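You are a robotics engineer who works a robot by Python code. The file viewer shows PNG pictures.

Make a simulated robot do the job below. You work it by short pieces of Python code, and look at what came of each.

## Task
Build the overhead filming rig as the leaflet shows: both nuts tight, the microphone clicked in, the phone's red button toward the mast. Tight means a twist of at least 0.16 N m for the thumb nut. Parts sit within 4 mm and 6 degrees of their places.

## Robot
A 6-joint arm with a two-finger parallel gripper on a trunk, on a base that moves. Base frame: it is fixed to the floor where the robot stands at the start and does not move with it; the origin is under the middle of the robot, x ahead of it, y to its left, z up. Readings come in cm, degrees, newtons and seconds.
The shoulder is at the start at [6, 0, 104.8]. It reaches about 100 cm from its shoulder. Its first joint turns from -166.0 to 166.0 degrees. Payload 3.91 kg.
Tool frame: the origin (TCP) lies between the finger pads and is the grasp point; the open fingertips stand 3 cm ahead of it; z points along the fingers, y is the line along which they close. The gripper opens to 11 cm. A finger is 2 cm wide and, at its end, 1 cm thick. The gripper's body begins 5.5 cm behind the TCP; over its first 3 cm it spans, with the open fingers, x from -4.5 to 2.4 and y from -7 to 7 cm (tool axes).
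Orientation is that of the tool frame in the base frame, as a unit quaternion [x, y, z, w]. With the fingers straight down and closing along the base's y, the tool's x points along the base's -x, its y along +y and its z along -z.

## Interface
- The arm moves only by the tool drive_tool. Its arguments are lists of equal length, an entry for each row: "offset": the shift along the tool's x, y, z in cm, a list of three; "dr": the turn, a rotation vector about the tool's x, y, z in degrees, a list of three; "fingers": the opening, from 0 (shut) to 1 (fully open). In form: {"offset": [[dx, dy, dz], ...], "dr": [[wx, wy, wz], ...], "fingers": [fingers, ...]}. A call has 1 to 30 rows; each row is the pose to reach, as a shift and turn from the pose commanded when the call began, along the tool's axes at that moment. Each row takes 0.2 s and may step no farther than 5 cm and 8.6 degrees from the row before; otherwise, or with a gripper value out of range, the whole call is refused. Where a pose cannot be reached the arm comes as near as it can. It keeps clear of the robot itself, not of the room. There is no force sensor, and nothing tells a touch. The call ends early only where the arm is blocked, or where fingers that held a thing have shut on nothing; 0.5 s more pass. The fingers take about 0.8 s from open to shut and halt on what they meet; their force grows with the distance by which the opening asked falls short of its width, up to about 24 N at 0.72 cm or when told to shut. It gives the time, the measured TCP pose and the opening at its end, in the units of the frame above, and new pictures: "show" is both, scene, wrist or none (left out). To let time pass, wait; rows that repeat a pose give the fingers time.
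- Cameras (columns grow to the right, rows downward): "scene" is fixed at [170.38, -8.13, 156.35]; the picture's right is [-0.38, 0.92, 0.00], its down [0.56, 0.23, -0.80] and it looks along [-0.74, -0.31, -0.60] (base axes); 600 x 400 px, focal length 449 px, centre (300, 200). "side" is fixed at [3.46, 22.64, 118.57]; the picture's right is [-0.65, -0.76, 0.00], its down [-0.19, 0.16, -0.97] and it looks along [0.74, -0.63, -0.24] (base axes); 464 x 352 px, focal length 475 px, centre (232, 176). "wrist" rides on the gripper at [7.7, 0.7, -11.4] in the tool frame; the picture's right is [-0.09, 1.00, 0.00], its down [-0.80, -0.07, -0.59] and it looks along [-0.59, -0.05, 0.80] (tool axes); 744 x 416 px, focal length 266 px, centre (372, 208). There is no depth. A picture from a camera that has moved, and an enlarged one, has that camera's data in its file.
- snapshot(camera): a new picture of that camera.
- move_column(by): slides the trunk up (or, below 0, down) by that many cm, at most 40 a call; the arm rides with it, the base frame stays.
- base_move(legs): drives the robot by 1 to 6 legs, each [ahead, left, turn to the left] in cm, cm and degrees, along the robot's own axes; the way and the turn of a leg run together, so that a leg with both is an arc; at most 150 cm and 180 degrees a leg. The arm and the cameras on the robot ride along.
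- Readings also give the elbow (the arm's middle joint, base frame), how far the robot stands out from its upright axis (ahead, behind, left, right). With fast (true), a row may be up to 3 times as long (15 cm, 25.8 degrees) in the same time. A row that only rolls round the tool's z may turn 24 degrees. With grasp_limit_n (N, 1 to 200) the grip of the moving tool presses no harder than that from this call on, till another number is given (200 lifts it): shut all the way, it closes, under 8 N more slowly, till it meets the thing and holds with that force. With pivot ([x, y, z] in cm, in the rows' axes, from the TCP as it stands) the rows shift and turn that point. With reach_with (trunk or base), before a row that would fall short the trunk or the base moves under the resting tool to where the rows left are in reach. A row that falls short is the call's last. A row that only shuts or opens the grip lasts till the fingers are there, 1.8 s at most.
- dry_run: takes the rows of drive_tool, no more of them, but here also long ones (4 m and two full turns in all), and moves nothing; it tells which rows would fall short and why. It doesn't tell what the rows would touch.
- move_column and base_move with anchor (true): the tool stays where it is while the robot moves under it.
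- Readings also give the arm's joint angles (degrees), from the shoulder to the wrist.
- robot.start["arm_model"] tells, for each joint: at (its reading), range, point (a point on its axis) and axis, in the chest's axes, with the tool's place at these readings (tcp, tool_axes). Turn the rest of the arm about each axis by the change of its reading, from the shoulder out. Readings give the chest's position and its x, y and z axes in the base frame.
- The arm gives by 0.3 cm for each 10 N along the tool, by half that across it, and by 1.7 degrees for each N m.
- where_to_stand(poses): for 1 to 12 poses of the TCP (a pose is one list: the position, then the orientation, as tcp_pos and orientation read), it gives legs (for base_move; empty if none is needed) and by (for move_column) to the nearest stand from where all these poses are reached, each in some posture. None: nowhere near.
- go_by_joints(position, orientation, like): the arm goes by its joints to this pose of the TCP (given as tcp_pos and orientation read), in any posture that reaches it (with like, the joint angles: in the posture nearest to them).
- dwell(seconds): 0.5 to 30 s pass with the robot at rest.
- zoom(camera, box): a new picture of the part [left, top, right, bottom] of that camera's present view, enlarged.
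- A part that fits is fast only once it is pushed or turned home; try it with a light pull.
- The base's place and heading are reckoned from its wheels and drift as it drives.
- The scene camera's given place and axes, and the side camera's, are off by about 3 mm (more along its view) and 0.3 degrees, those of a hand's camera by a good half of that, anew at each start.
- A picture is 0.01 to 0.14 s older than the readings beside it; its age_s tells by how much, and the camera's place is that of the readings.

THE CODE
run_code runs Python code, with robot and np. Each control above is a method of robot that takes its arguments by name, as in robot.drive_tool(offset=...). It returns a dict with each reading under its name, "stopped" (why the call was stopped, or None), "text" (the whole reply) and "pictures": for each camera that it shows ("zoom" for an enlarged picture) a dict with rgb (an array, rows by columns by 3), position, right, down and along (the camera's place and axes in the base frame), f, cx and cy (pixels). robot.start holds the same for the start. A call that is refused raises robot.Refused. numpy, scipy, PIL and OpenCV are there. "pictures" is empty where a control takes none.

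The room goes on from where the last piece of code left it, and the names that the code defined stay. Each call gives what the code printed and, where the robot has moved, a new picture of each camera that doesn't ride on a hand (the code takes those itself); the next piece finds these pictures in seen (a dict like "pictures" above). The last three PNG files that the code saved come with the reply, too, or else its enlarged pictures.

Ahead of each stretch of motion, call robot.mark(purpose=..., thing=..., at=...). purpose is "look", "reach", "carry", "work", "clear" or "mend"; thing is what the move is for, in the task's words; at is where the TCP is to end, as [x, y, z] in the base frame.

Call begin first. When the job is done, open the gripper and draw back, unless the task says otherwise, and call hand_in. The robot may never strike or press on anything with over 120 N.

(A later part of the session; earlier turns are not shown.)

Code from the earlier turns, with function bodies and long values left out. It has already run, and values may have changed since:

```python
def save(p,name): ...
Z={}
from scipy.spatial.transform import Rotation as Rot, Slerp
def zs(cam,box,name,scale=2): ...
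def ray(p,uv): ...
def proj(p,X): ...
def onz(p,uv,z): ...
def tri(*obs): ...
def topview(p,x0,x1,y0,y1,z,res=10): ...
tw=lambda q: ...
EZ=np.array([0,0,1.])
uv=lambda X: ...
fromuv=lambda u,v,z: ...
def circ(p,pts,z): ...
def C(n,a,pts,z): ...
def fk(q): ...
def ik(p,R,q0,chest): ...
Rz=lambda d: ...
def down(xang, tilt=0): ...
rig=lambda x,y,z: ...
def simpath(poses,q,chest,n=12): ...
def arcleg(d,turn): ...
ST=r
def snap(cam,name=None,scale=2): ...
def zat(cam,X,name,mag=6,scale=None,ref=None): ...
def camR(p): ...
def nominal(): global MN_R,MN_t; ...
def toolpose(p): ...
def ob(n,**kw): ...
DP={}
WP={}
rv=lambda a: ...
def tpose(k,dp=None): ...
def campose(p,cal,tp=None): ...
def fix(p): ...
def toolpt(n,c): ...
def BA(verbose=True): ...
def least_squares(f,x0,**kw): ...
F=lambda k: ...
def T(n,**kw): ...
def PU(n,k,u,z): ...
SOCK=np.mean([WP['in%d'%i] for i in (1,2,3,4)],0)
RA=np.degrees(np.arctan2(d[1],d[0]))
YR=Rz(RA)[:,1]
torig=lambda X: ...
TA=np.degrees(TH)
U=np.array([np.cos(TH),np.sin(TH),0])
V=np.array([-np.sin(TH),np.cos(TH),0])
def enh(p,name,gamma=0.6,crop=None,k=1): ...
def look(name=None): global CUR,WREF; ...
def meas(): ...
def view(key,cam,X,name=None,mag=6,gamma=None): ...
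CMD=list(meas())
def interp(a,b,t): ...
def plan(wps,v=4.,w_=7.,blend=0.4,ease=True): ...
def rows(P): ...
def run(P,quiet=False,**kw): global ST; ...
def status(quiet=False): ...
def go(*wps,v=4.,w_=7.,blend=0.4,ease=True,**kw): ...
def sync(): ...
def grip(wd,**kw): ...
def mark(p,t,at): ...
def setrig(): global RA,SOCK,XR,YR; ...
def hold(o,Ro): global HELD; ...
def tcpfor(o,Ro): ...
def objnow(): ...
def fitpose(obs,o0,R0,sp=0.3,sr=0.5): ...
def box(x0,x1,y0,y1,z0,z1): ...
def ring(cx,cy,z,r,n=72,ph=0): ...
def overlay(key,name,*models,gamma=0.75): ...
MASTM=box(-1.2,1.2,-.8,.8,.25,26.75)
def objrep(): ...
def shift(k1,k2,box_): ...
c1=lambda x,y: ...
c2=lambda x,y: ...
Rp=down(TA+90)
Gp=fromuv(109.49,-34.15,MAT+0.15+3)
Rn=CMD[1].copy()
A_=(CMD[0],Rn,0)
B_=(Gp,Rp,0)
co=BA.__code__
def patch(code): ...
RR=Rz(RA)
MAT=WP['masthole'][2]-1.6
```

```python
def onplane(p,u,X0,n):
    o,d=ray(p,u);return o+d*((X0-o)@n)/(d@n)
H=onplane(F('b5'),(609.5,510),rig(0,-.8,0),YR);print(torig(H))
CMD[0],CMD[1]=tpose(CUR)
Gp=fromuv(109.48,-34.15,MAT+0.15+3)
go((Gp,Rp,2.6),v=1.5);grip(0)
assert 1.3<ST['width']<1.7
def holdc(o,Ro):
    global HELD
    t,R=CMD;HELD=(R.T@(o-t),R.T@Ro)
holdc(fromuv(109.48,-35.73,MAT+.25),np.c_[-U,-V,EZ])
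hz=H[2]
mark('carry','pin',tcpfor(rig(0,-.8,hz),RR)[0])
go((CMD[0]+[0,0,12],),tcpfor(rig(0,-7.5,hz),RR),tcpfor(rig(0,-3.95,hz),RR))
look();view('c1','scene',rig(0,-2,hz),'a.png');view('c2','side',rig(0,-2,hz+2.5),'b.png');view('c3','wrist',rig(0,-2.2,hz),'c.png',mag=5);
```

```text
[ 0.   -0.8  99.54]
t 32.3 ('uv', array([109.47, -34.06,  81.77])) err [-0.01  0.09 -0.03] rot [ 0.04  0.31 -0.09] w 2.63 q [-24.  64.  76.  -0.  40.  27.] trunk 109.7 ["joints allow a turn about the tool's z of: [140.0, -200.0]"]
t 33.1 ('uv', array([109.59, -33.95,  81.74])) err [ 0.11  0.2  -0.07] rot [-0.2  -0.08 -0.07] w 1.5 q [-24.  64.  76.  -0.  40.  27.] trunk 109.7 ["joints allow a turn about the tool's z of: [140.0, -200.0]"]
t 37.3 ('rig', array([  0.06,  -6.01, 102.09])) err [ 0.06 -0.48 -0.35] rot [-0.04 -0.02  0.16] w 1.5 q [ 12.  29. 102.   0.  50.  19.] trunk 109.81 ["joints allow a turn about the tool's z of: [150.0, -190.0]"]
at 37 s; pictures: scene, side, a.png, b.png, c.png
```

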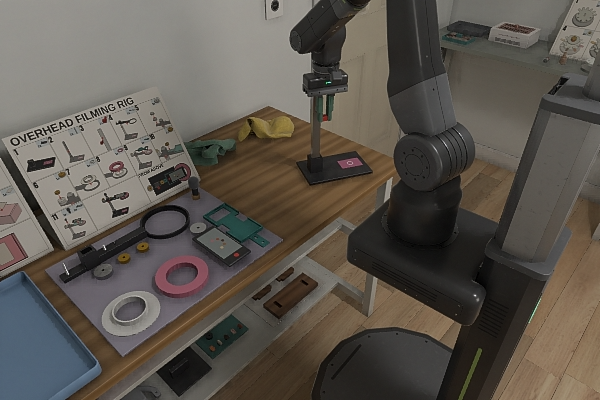

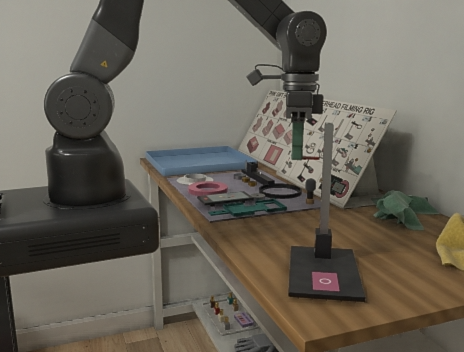

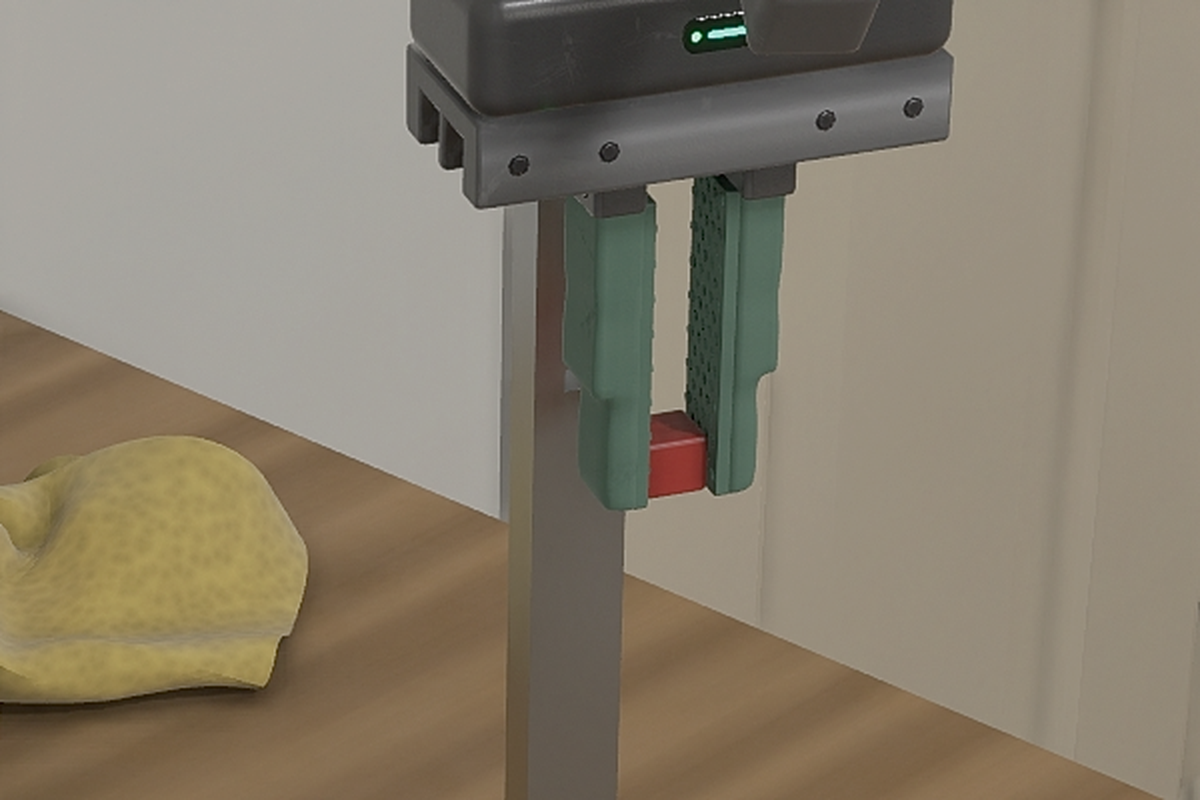

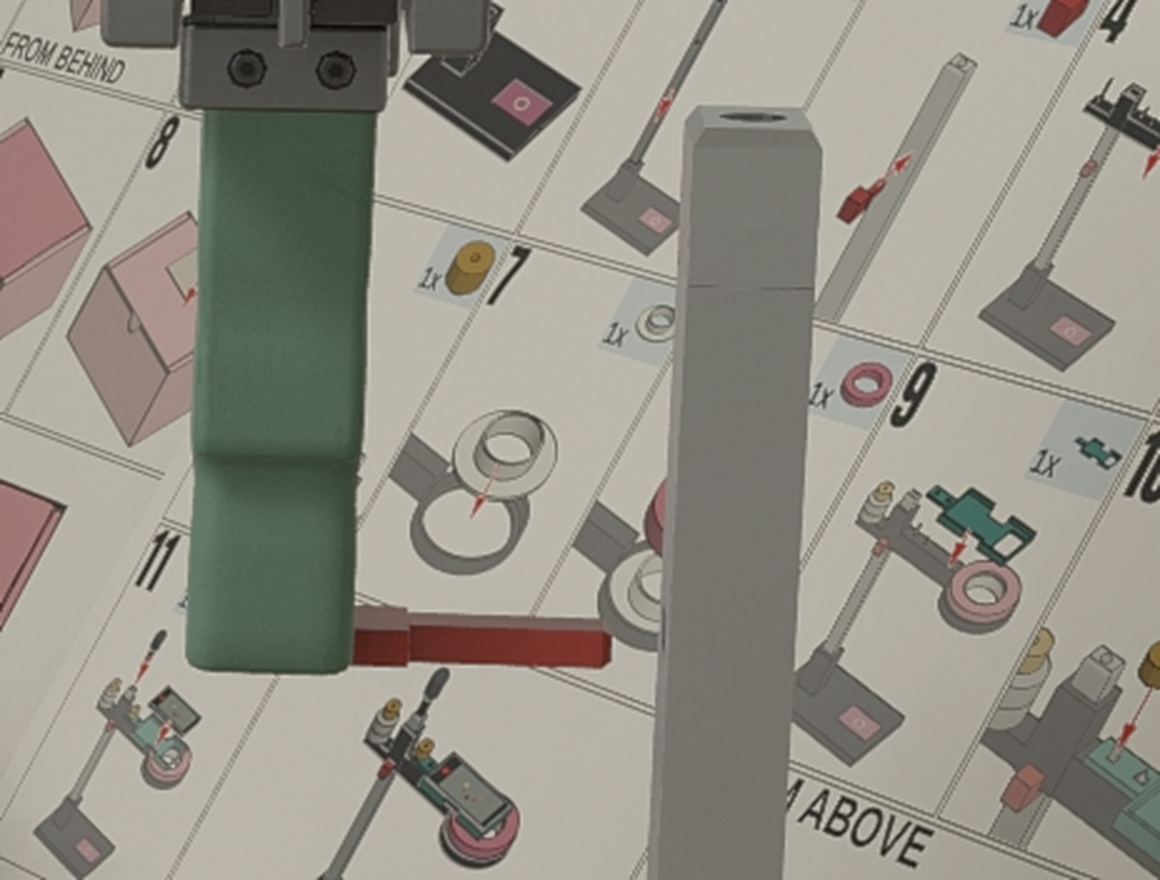

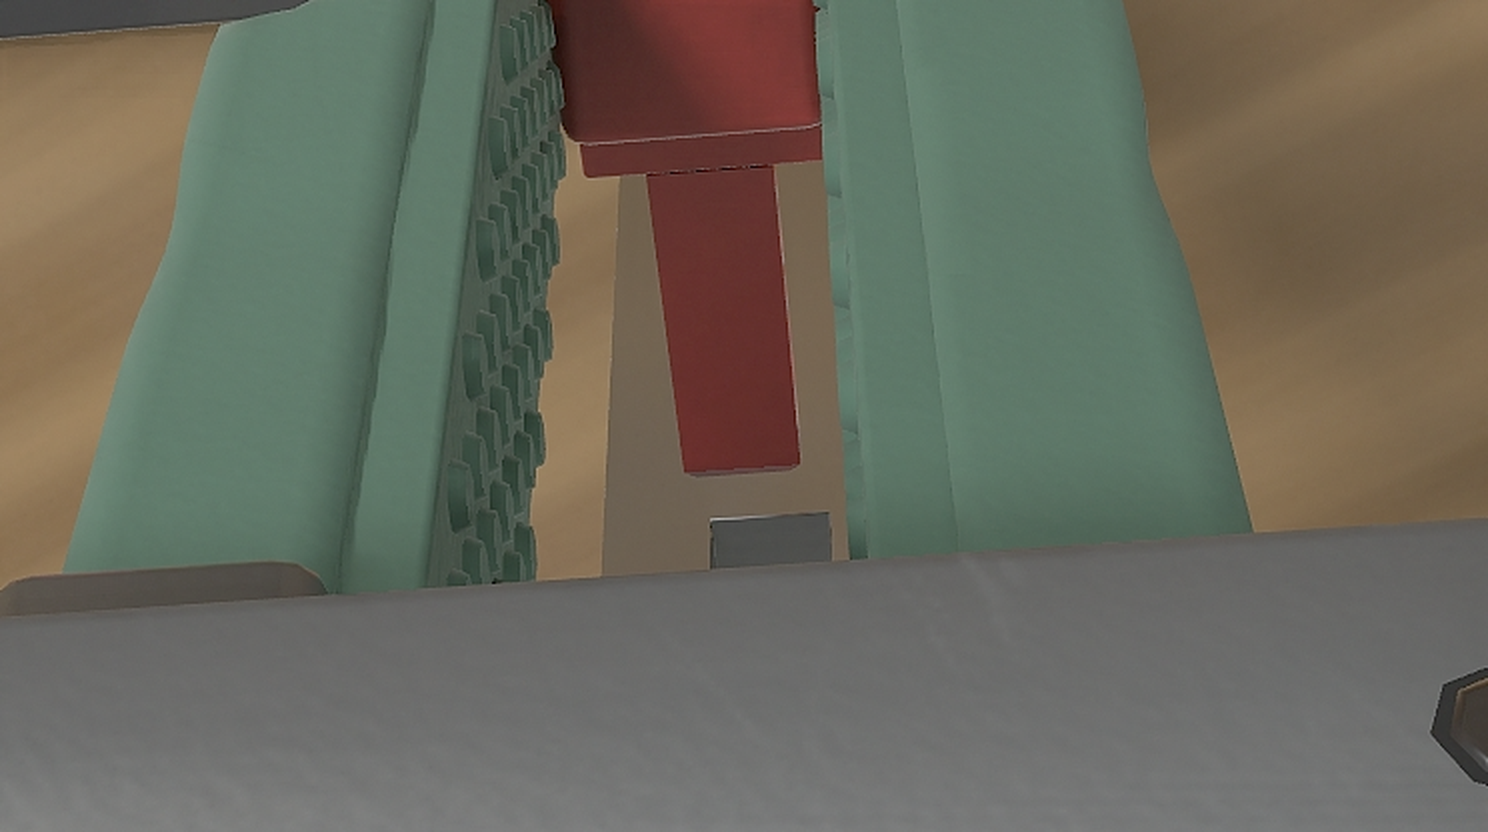

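```python
ob('Ts1',c1=(519,165));ob('Ts2',c1=(609.5,151.5));ob('Ts3',c1=(825.5,120));ob('Ts4',c1=(913,107))
ob('hA',c3=(711,519),b5=(626,520));ob('hB',c3=(829,512),b5=(592,525))
BA(False);setrig();RR=Rz(RA);print(DP[CUR],torig(WP['hA']),torig(WP['hB']))
def objtrue():
    t,R=tpose(CUR);return t+R@HELD[0],R@HELD[1]
o,R=objtrue()
o,R=fitpose([('c3',(683,471),(.4,2.5,.25)),('c3',(800,464),(-.4,2.5,.25)),('c3',(647,174),(.4,0,.25)),('c3',(775,166),(-.4,0,.25)),('c3',(585,178),(.8,0,.25)),('c2',(602,667),(.4,2.5,-.25)),('c2',(407,666),(.8,0,-.25)),('c2',(407,607),(-.8,0,.25)),('c2',(603,619),(-.4,2.5,.25))],o,R)
print(torig(o),Rot.from_matrix(RR.T@R).as_rotvec(degrees=True),torig(o+2.65*R[:,1]))
enh(Z['c2'],'a.png',0.7,(540,570,740,700),5)
for z in (0,.58):
    for n in ('hA','hB'): print((proj(F('c2'),WP[n]+[0,0,z])-(540,570))*5)
```

```text
rms 0.5483175411458312 [('scr1', 'd2', [-2.6, 0.6]), ('sl1', 'd3', [3.9, 0.7])]
[ 60.74 -49.32  84.24] 130.41310040358238 79.27562889454154
[-0.05  0.01  0.12  0.04 -0.02 -0.  ] [ 0.41 -0.83 99.21] [-0.44 -0.82 99.21]
fit res [ 0.6  1.9 -0.9  1.1  1.4  1.1 -1.1 -0.   0.8  1.6 -2.   2.5 -2.2  3.4 -1.7  0.1 -3.3  0.3] shift [-0.01  0.25  0.05] [ 0.06 -0.19 -0.31]
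[ 0.13 -4.13 99.36] [-0.02 -0.22 -0.14] [ 0.13 -1.48 99.36]
[612.43 460.23]
[600.01 391.61]
[623.57 240.5 ]
[611.04 173.72]
at 37 s; pictures: a.png
```

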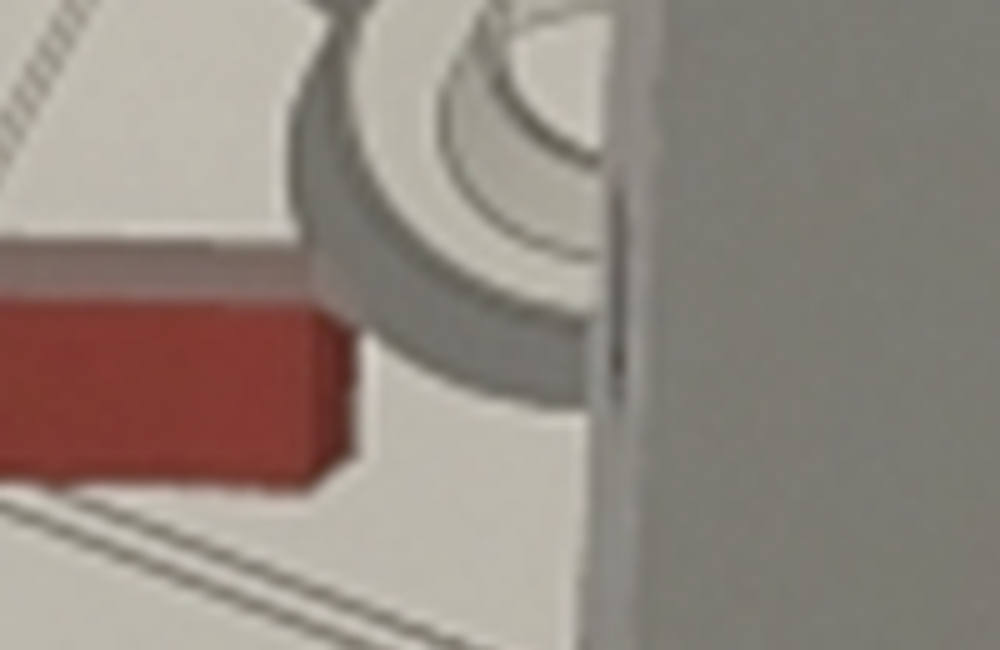

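```python
def nudge(x=0,y=0,z=0,rot=None,pivot=None,v=0.5,w_=2,**kw):
    p=CMD[0];R=CMD[1]
    if rot is not None:
        Q=rv(RR@np.array(rot,float));R=Q@R
        if pivot is not None: p=pivot+Q@(p-pivot)
    return go((p+RR@np.array([x,y,z],float),R),v=v,w_=w_,**kw)
t,Rt=tpose(CUR);HELD=(Rt.T@(o-t),Rt.T@R)
nudge(-.145,.5,.14)
look();view('c4','scene',rig(0,-2,hz));view('c5','side',rig(0,-2,hz+2.5));view('c6','wrist',rig(0,-2.2,hz),'b.png',mag=5)
enh(Z['c5'],'a.png',0.7,(540,570,740,700),5)
def track(X,*items):
    # items: (key_before,key_after,box): 3D shift of a thing near X from fixed-camera template shifts
    A=[];b=[]
    for k1,k2,bx in items:
        s,c=shift(k1,k2,bx);p=F(k1);A.append(np.array([proj(p,X+RR[:,i]*.5)-proj(p,X-RR[:,i]*.5) for i in range(3)]).T);b.append(s);print('  ',k2,s,c)
    A=np.vstack(A);b=np.concatenate(b);d=np.linalg.lstsq(A,b,rcond=None)[0];print('  moved',d.round(3).tolist(),'res',A@d-b);return d
d=track(t,('c1','c4',(600,400,745,500)),('c2','c5',(330,612,590,672)))
```

```text
t 38.2 ('rig', array([ -0.11,  -5.17, 102.33])) err [ 0.   -0.16 -0.25] rot [ 0.03 -0.03  0.18] w 1.5 q [ 12.  29. 101.   0.  50.  19.] trunk 109.81 ["joints allow a turn about the tool's z of: [150.0, -190.0]"]
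   c4 [-18.63 -17.71] 0.99
   c5 [ 50.95 -14.78] 0.95
  moved [-0.206, 0.647, 0.175] res [-0.02 -0.05 -0.02  0.02]
at 38 s; pictures: scene, side, b.png, a.png
```

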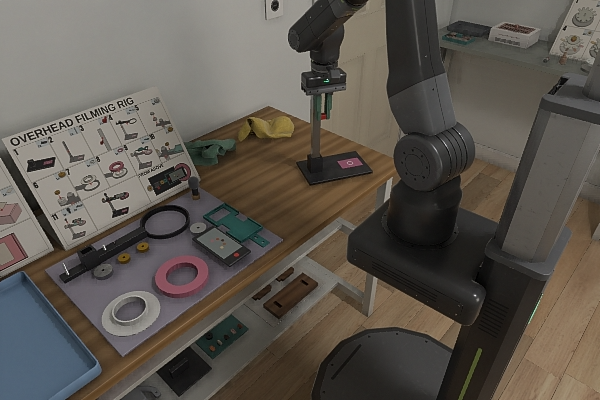

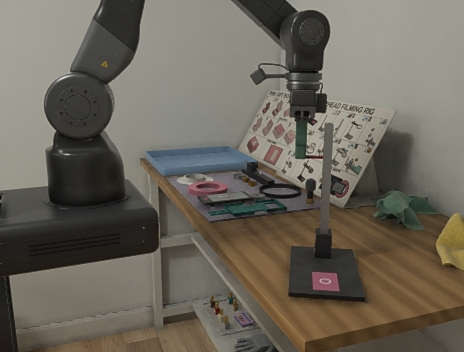

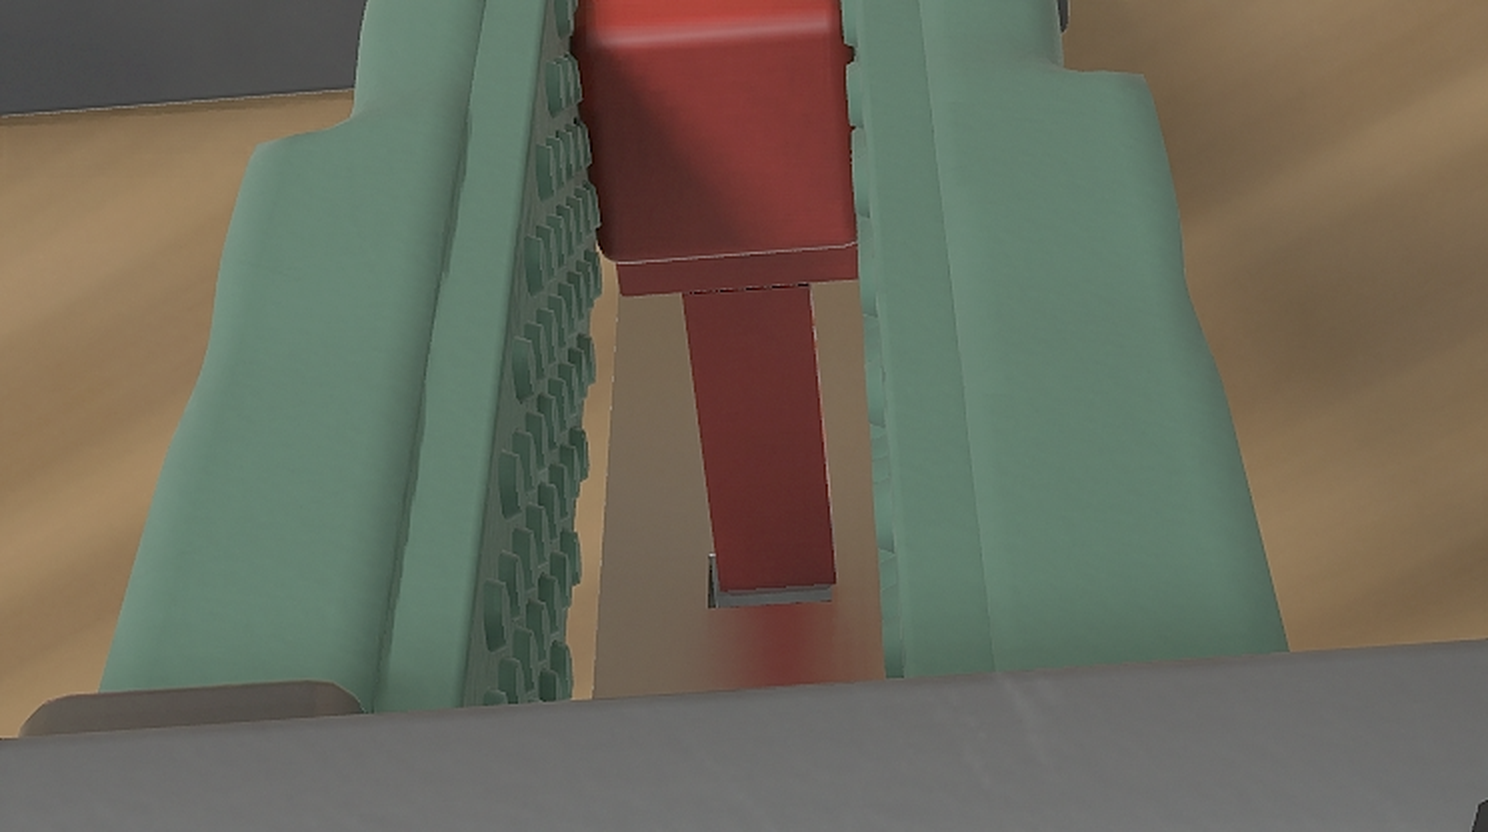

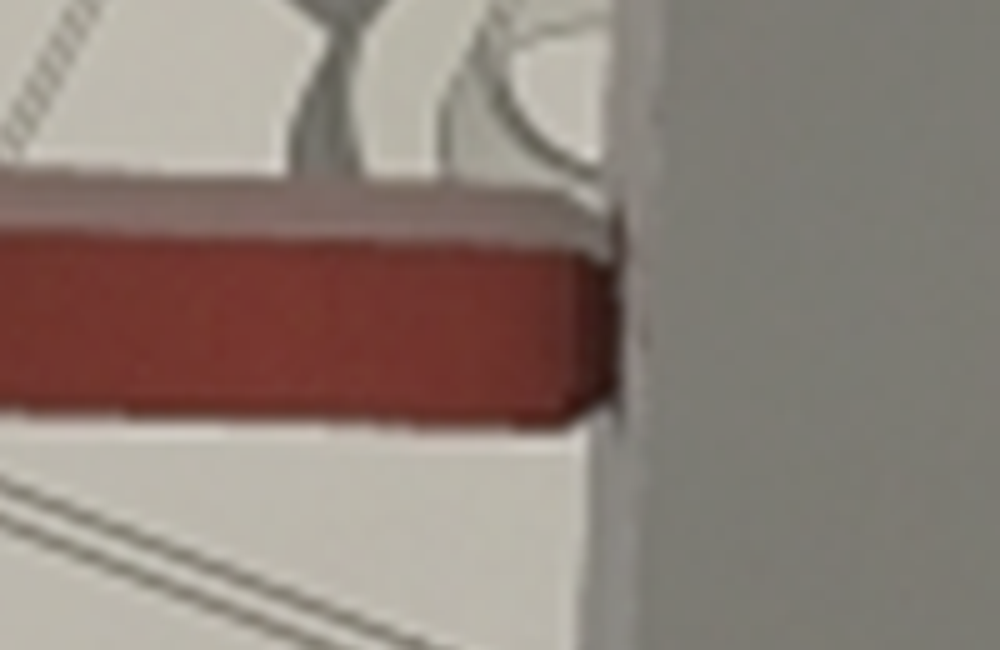

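```python
mark('work','pin',CMD[0]+2.7*YR)
nudge(.04,.6,-.02,v=0.3)
look();view('c7','scene',rig(0,-2,hz));view('c8','side',rig(0,-2,hz+2.5))
d=track(t,('c1','c7',(600,400,745,500)),('c2','c8',(210,40,370,125)));ms=shift('c2','c8',(700,105,810,150));print('mast',ms)
if abs(ms[0][0])<6:
    nudge(0,3.33-d[1]-0.1,0,v=0.5)
    look();view('c7','scene',rig(0,-2,hz));view('c8','side',rig(0,-2,hz+2.5))
    d=track(t,('c1','c7',(600,400,745,500)),('c2','c8',(210,40,370,125)));ms=shift('c2','c8',(700,105,810,150));print('mast',ms)
enh(Z['c8'],'a.png',.75);view('c9','wrist',rig(0,-1.2,hz),'b.png',mag=5);
```

```text
t 39.3 ('rig', array([ -0.15,  -4.47, 102.29])) err [-0.07 -0.07 -0.28] rot [-0.03 -0.07  0.18] w 1.5 q [12. 30. 99.  0. 50. 19.] trunk 109.8 ["joints allow a turn about the tool's z of: [150.0, -190.0]"]
   c7 [-29.98 -29.63] 0.98
   c8 [113.78  -9.12] 0.96
  moved [-0.174, 1.452, 0.122] res [-0.36 -1.09 -0.35  0.56]
mast (array([12.85, -0.58], dtype=float32), 0.99)
at 39 s; pictures: scene, side, a.png, b.png
```

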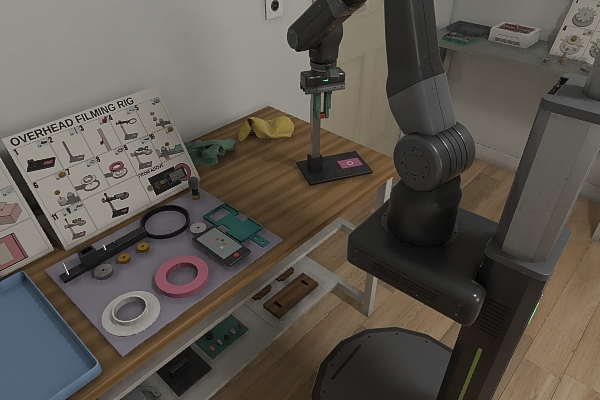

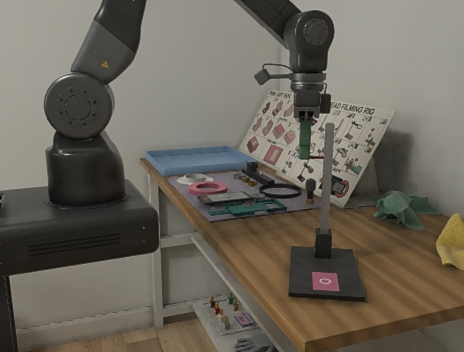

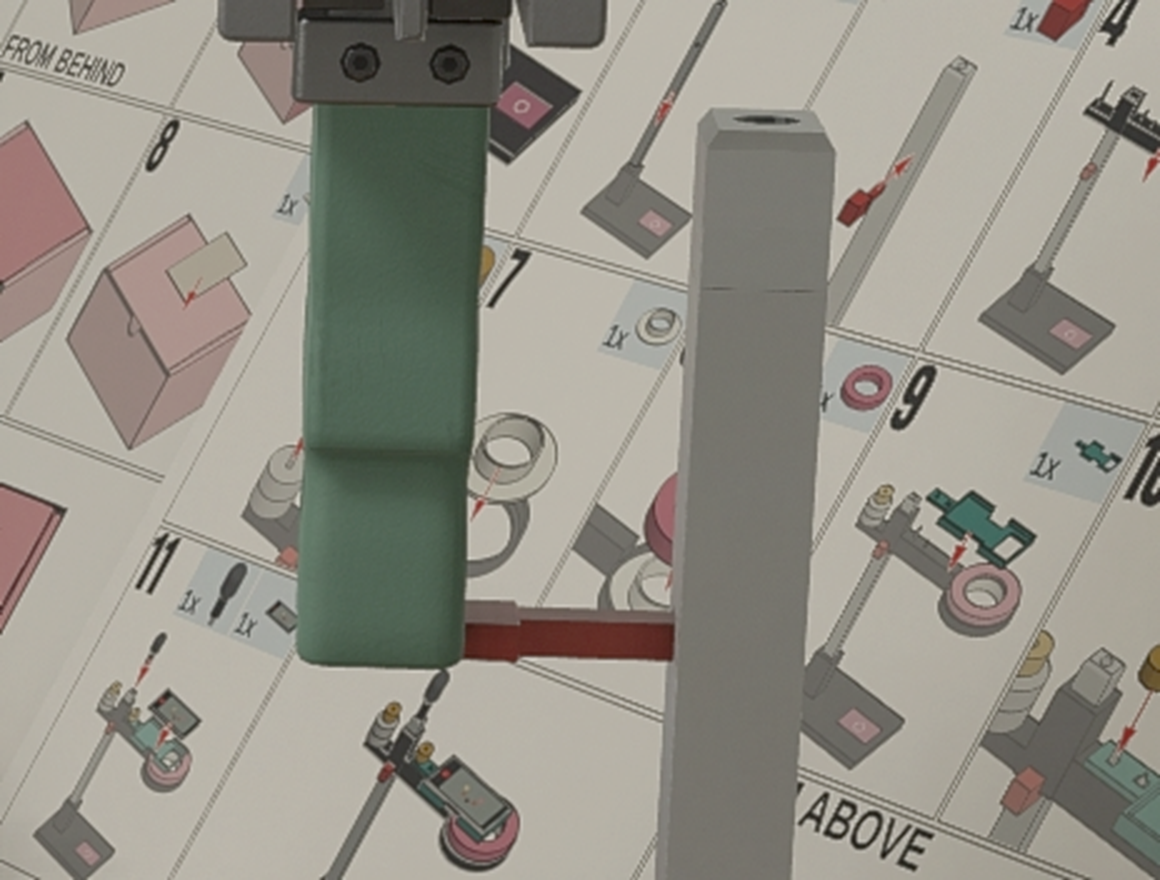

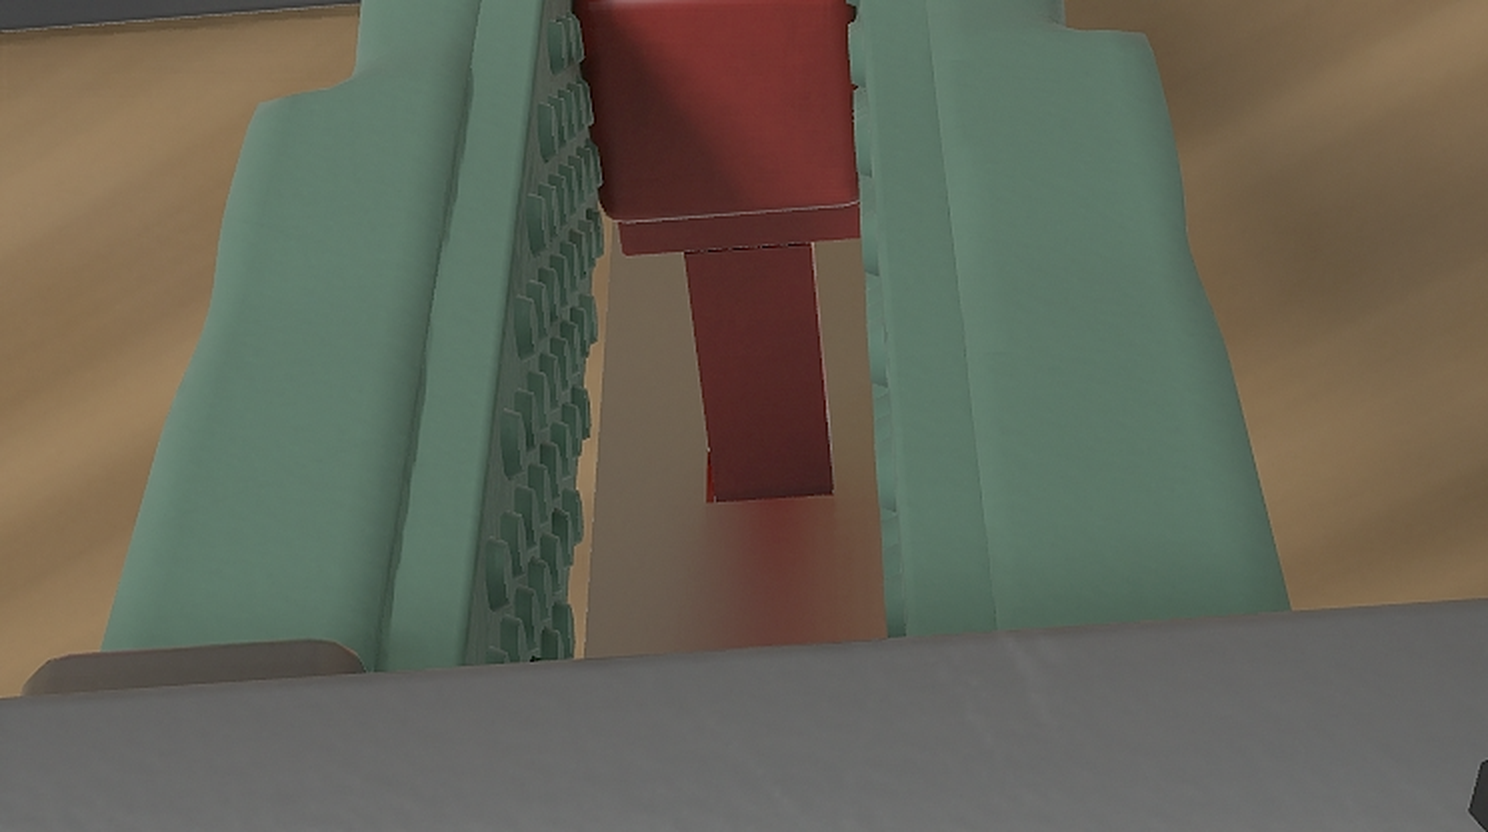

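```python
def chk():
    look();view('c7','scene',rig(0,-2,hz));view('c8','side',rig(0,-2,hz+2.5))
    d=track(t,('c1','c7',(600,400,745,500)),('c2','c8',(210,40,370,125)));ms=shift('c2','c8',(700,105,810,150));print('mast',ms);return d,ms[0][0]
nudge(.05,.9,0,v=0.4);d,m=chk()
if m<20:
    nudge(0,3.33+0.1-d[1],0,v=0.4);d,m=chk()
enh(Z['c8'],'a.png',.75);view('c9','wrist',rig(0,-1.2,hz),'b.png',mag=5);
view('a11','scene',SOCK+[0,0,3]);print(shift('a8','a11',(960,550,1070,620)),shift('a8','a11',(490,525,700,560)))
```

```text
t 40.8 ('rig', array([  0.19,  -3.84, 102.23])) err [ 0.21 -0.34 -0.33] rot [ 0.04 -0.03 -0.07] w 1.5 q [13. 31. 98.  0. 51. 18.] trunk 109.81 ["joints allow a turn about the tool's z of: [150.0, -190.0]"]
   c7 [-35.86 -43.46] 0.92
   c8 [170.15  -6.3 ] 0.98
  moved [-0.039, 2.175, 0.125] res [-0.54 -1.64 -0.53  0.85]
mast (array([14.37,  0.92], dtype=float32), 0.95)
t 42.0 ('rig', array([  0.03,  -2.41, 102.33])) err [ 0.05 -0.16 -0.24] rot [-0.1  -0.03 -0.05] w 1.5 q [14. 32. 96.  0. 52. 18.] trunk 109.81 ["joints allow a turn about the tool's z of: [150.0, -190.0]"]
   c7 [-58.45 -67.6 ] 0.61
   c8 [278.63  -4.33] 0.95
  moved [-0.057, 3.562, 0.125] res [-1.01 -3.08 -0.99  1.58]
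mast (array([16.92,  0.5 ], dtype=float32), 0.94)
(array([ 0.13, -0.34], dtype=float32), 0.98) (array([ 0.16, -0.46], dtype=float32), 0.99)
at 42 s; pictures: scene, side, a.png, b.png
```

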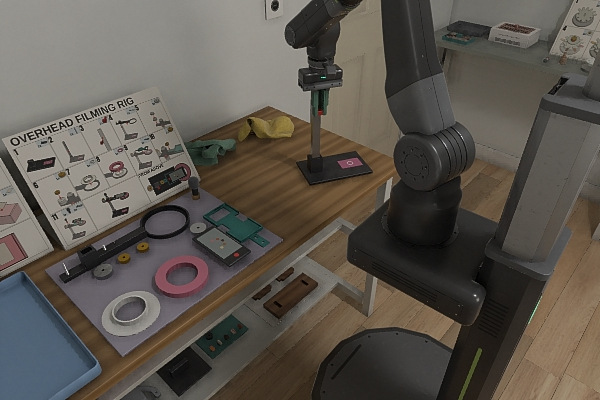

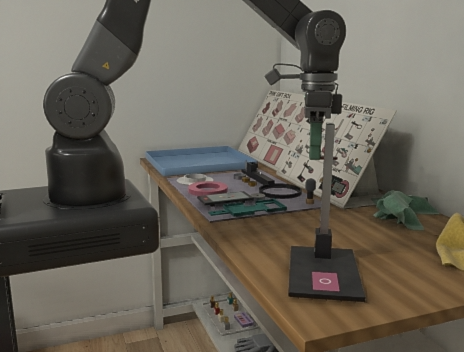

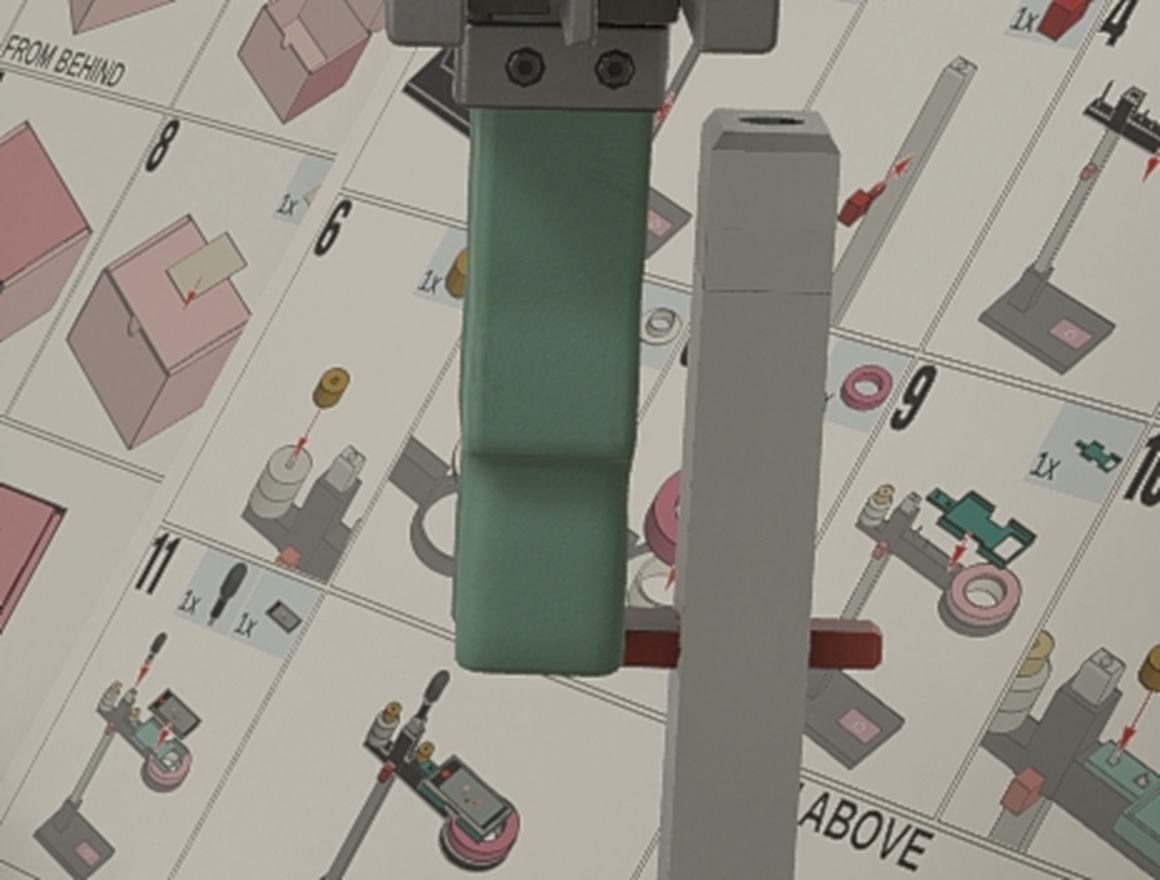

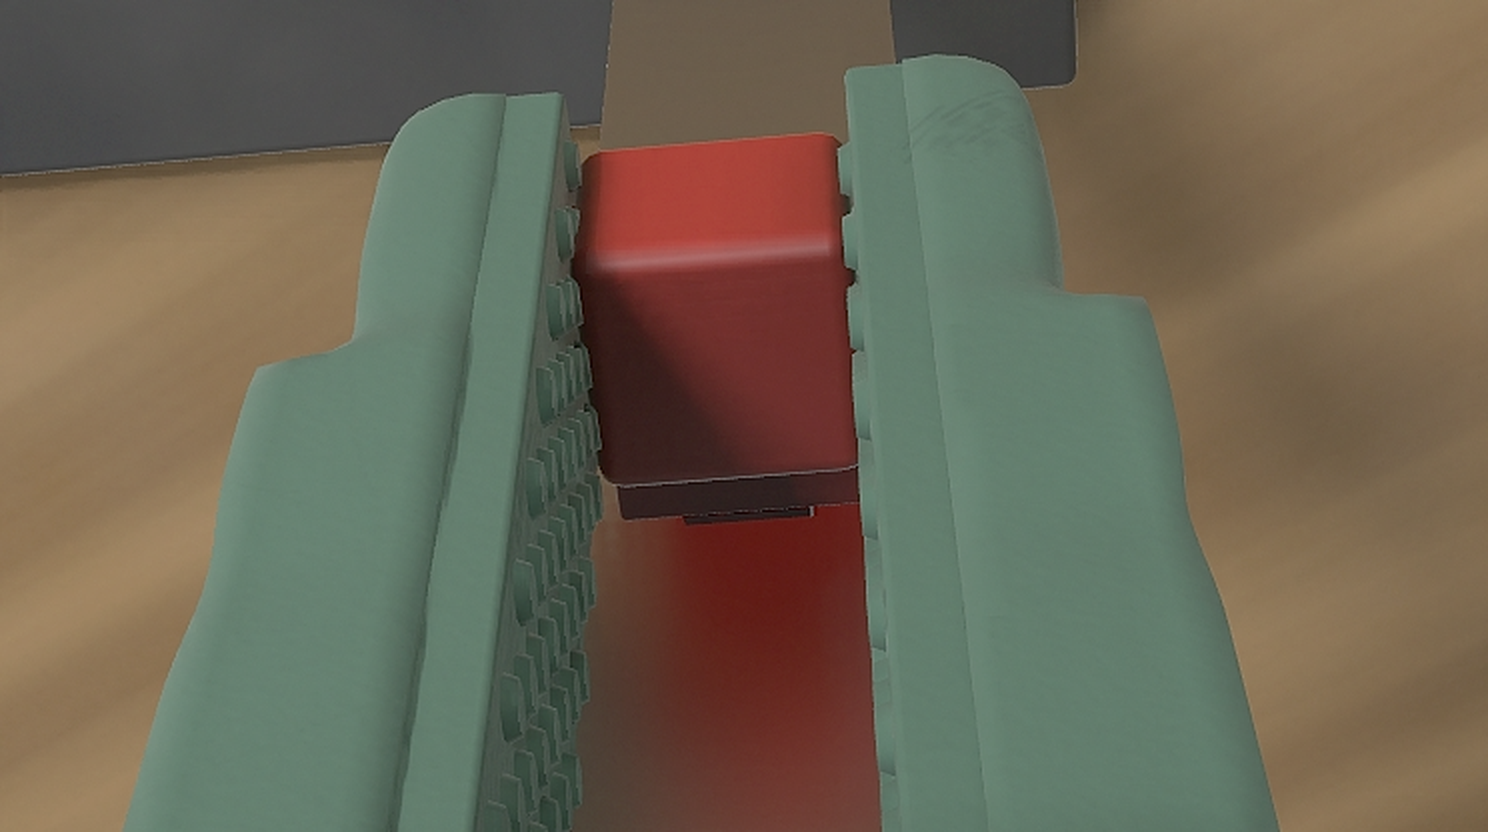

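```python
SL=np.mean([WP['sl%d'%i] for i in (1,2,3,4)],0);print(uv(SL),uv(np.mean([WP['sli%d'%i] for i in (1,2,3,4)],0)))
MAT=WP['masthole'][2]-1.6
def C(n,k,pts,z):
    c,d,e=circ(F(k),pts,z); print(n,'uv',uv(c),'rig',torig(c),'dia %.2f err %.2f'%(d,e));return c
HC=C('hoop in','s2',[(197,345),(545,127),(756,265),(410,474)],MAT+1.2)
C('hoop out','s2',[(178,345),(545,118),(775,265),(410,487)],MAT+1.2)
Rb=down(TA);Gb=fromuv(uv(SL)[0]-7.0,uv(SL)[1],MAT+0.25+3)
mark('clear','pin',CMD[0]-4*YR)
run([(CMD[0],CMD[1],3.0)])
mark('reach','boom',Gb)
A_=(CMD[0],CMD[1],0);B_=(Gb,Rb,0)
go((CMD[0]-4*YR+[0,0,2.5],None,3.0),(Gb+[0,0,12],Rb,3.6),(Gb+[0,0,3.2],Rb,3.6))
Z['e0']=look('a.png');view('e1','scene',CMD[0]+[0,0,1],'b.png');view('e2','side',CMD[0]+[0,0,1]);view('e3','wrist',SL-[0,0,2],'c.png',mag=3.5)
view('e4','side',rig(0,-2,hz+2.5));
```

```text
[141.   -38.52  83.41] [141.02 -38.53  83.4 ]
hoop in uv [119.98 -38.57  79.84] rig [-46.65 -10.47  79.84] dia 12.17 err 0.00
hoop out uv [120.   -38.53  79.84] rig [-46.65 -10.52  79.84] dia 12.96 err 0.02
t 42.8 ('rig', array([  0.06,  -2.29, 102.14])) err [ 0.08 -0.04 -0.42] rot [-0.13 -0.06 -0.09] w 3.0 q [14. 32. 96.  0. 52. 18.] trunk 109.81 ["joints allow a turn about the tool's z of: [150.0, -190.0]"]
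t 47.8 ('uv', array([133.75, -38.65,  84.58])) err [-0.25 -0.13 -0.51] rot [-0.06  0.01 -0.12] w 3.58 q [-40.  77.  37.   0.  66. 132.] trunk 109.81 ["joints allow a turn about the tool's z of: [40.0, -300.0]"]
at 48 s; pictures: scene, side, a.png, b.png, c.png
```

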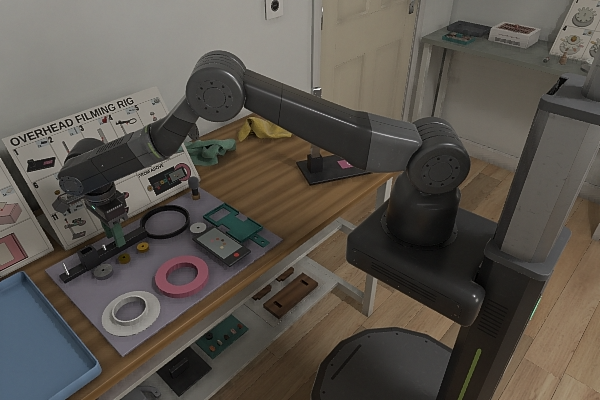

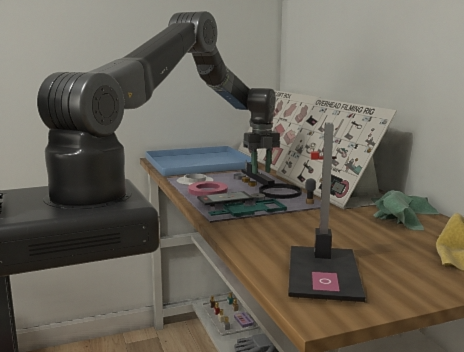

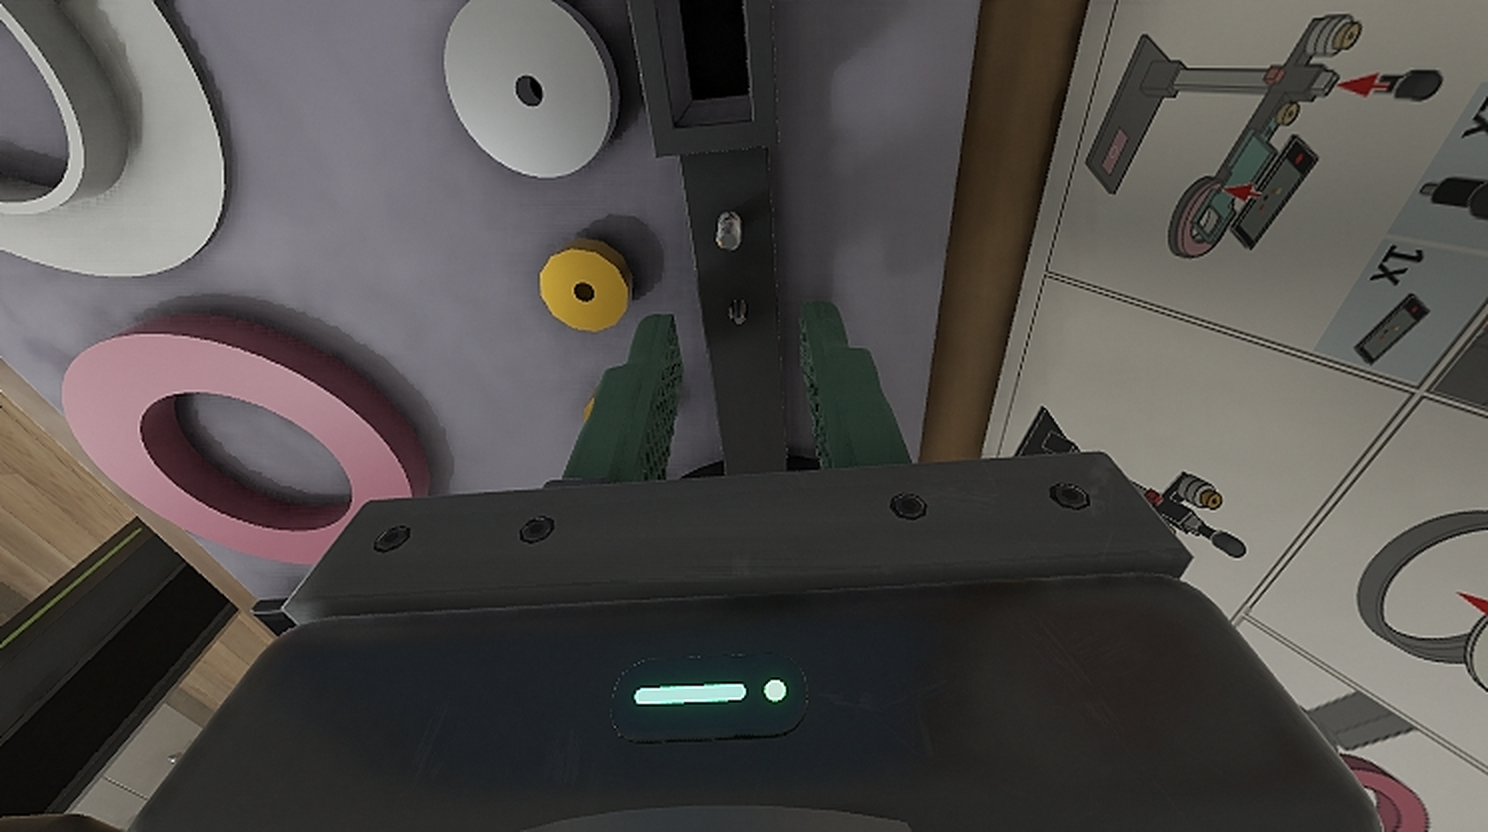

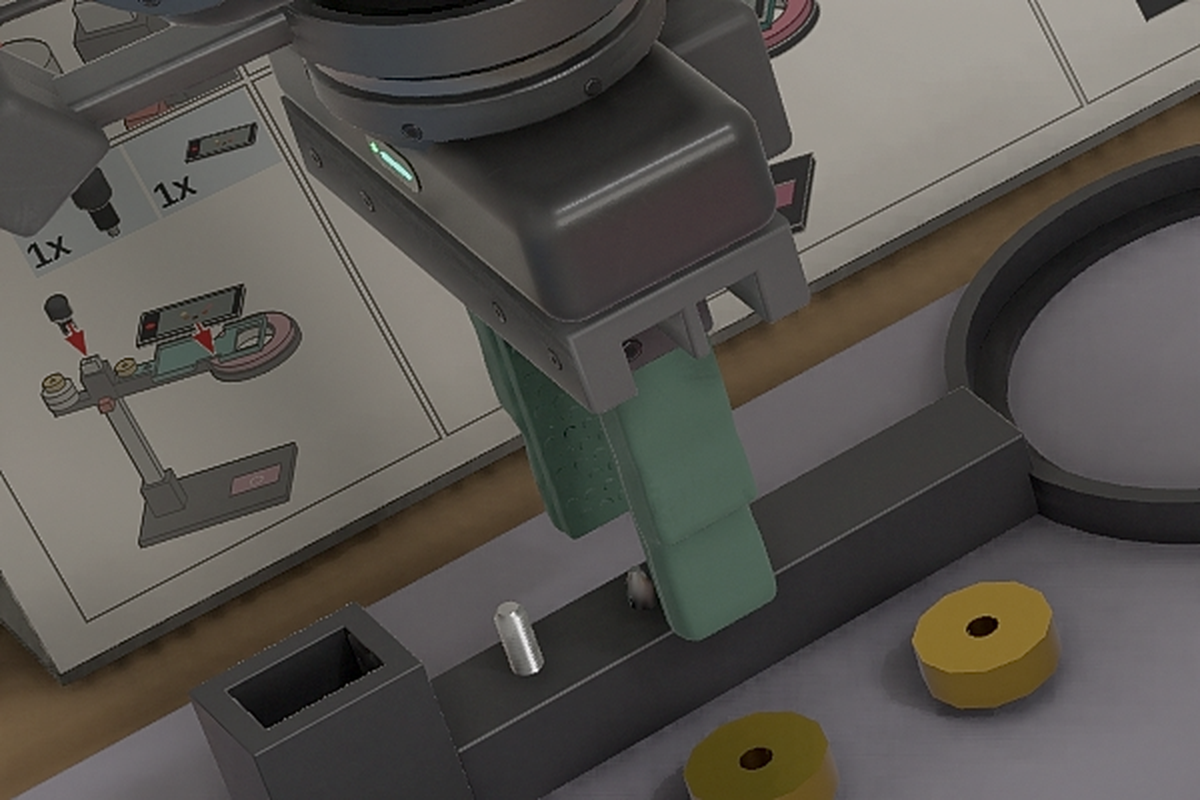

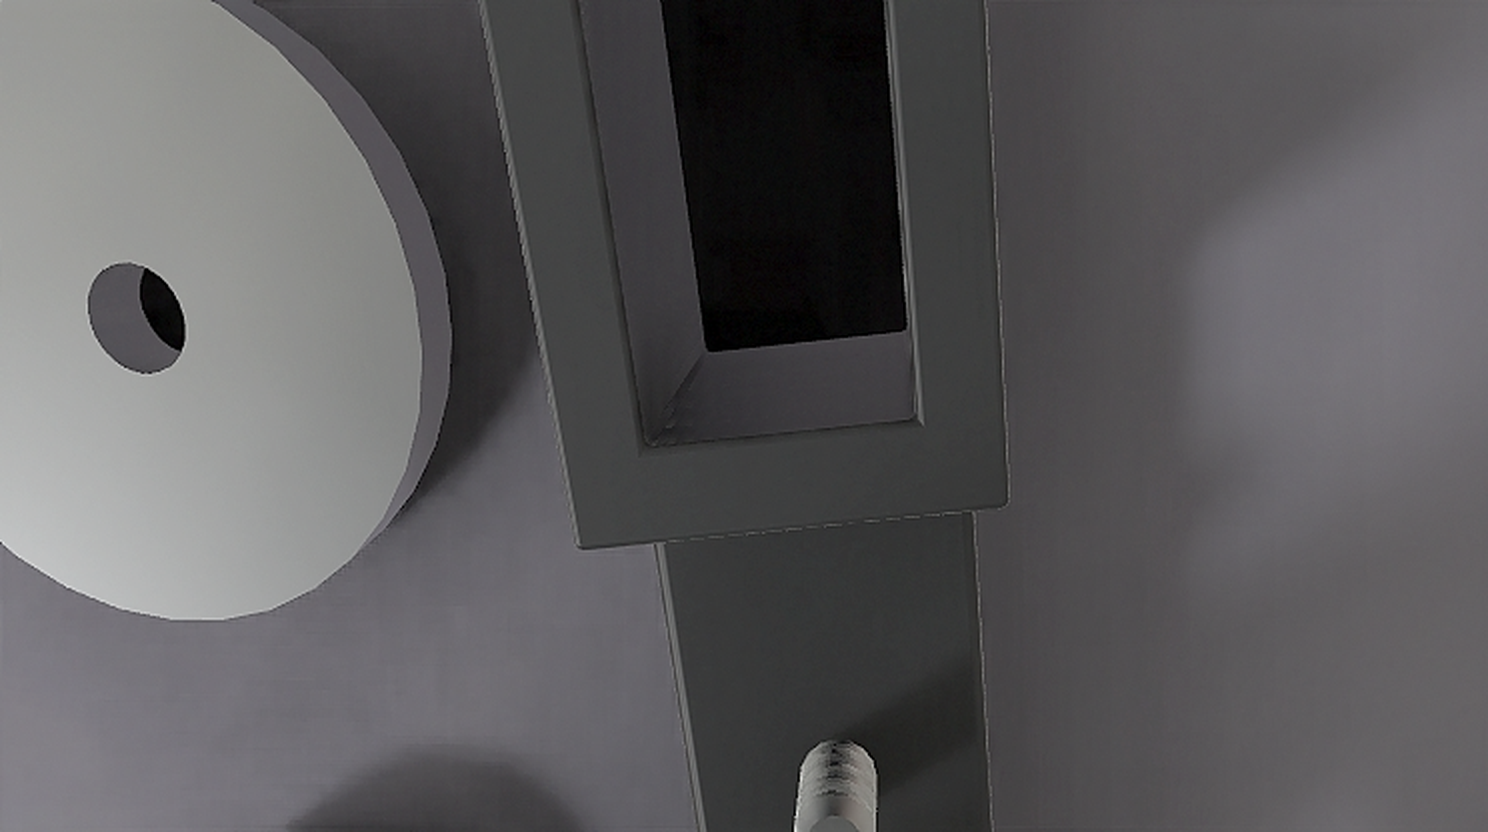

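```python
ob('w1',e0=(529,90.5),e3=(137,318));ob('n1',e0=(584,292),e1=(756,758));ob('n2',e1=(982,626))
ob('sl3',e3=(577,550));ob('sl4',e3=(1010,507))
ob('Ts1',e1=(317,156));ob('Ts2',e1=(367,201));ob('Ts3',e1=(499,312));ob('Ts4',e1=(555,359))
BA(False);setrig();RR=Rz(RA);print(DP[CUR],uv(tpose(CUR)[0]))
SL=np.mean([WP['sl%d'%i] for i in (1,2,3,4)],0);MAT=WP['masthole'][2]-1.6;print(uv(SL),MAT)
PU('low','e3',(706,352),MAT);PU('low','e3',(907,329),MAT);PU('up','e3',(647,447),SL[2]);PU('up','e3',(917,419),SL[2])
enh(Z['e4'],'a.png',.75)
view('e5','wrist',fromuv(136,-38.5,81.5),'b.png');view('e6','wrist',WP['n1'],'c.png');
```

```text
rms 0.6060683919693981 [('scr1', 'd2', [-2.6, 0.6]), ('sl1', 'd3', [3.9, 0.7]), ('sl4', 'w1c', [-3.2, 1.7])]
[ 60.73 -49.31  84.23] 130.3650942919593 79.26811995118007
[ 0.05  0.07  0.05 -0.02 -0.    0.04] [133.77 -38.56  84.63]
[140.99 -38.59  83.38] 78.61943111488849
low uv [139.78 -37.78  78.62] rig [-63.55 -20.87  78.62]
low uv [139.79 -39.41  78.62] rig [-64.36 -19.45  78.62]
up uv [139.78 -37.79  83.38] rig [-63.55 -20.86  83.38]
up uv [139.78 -39.42  83.38] rig [-64.35 -19.44  83.38]
at 48 s; pictures: a.png, b.png, c.png
```

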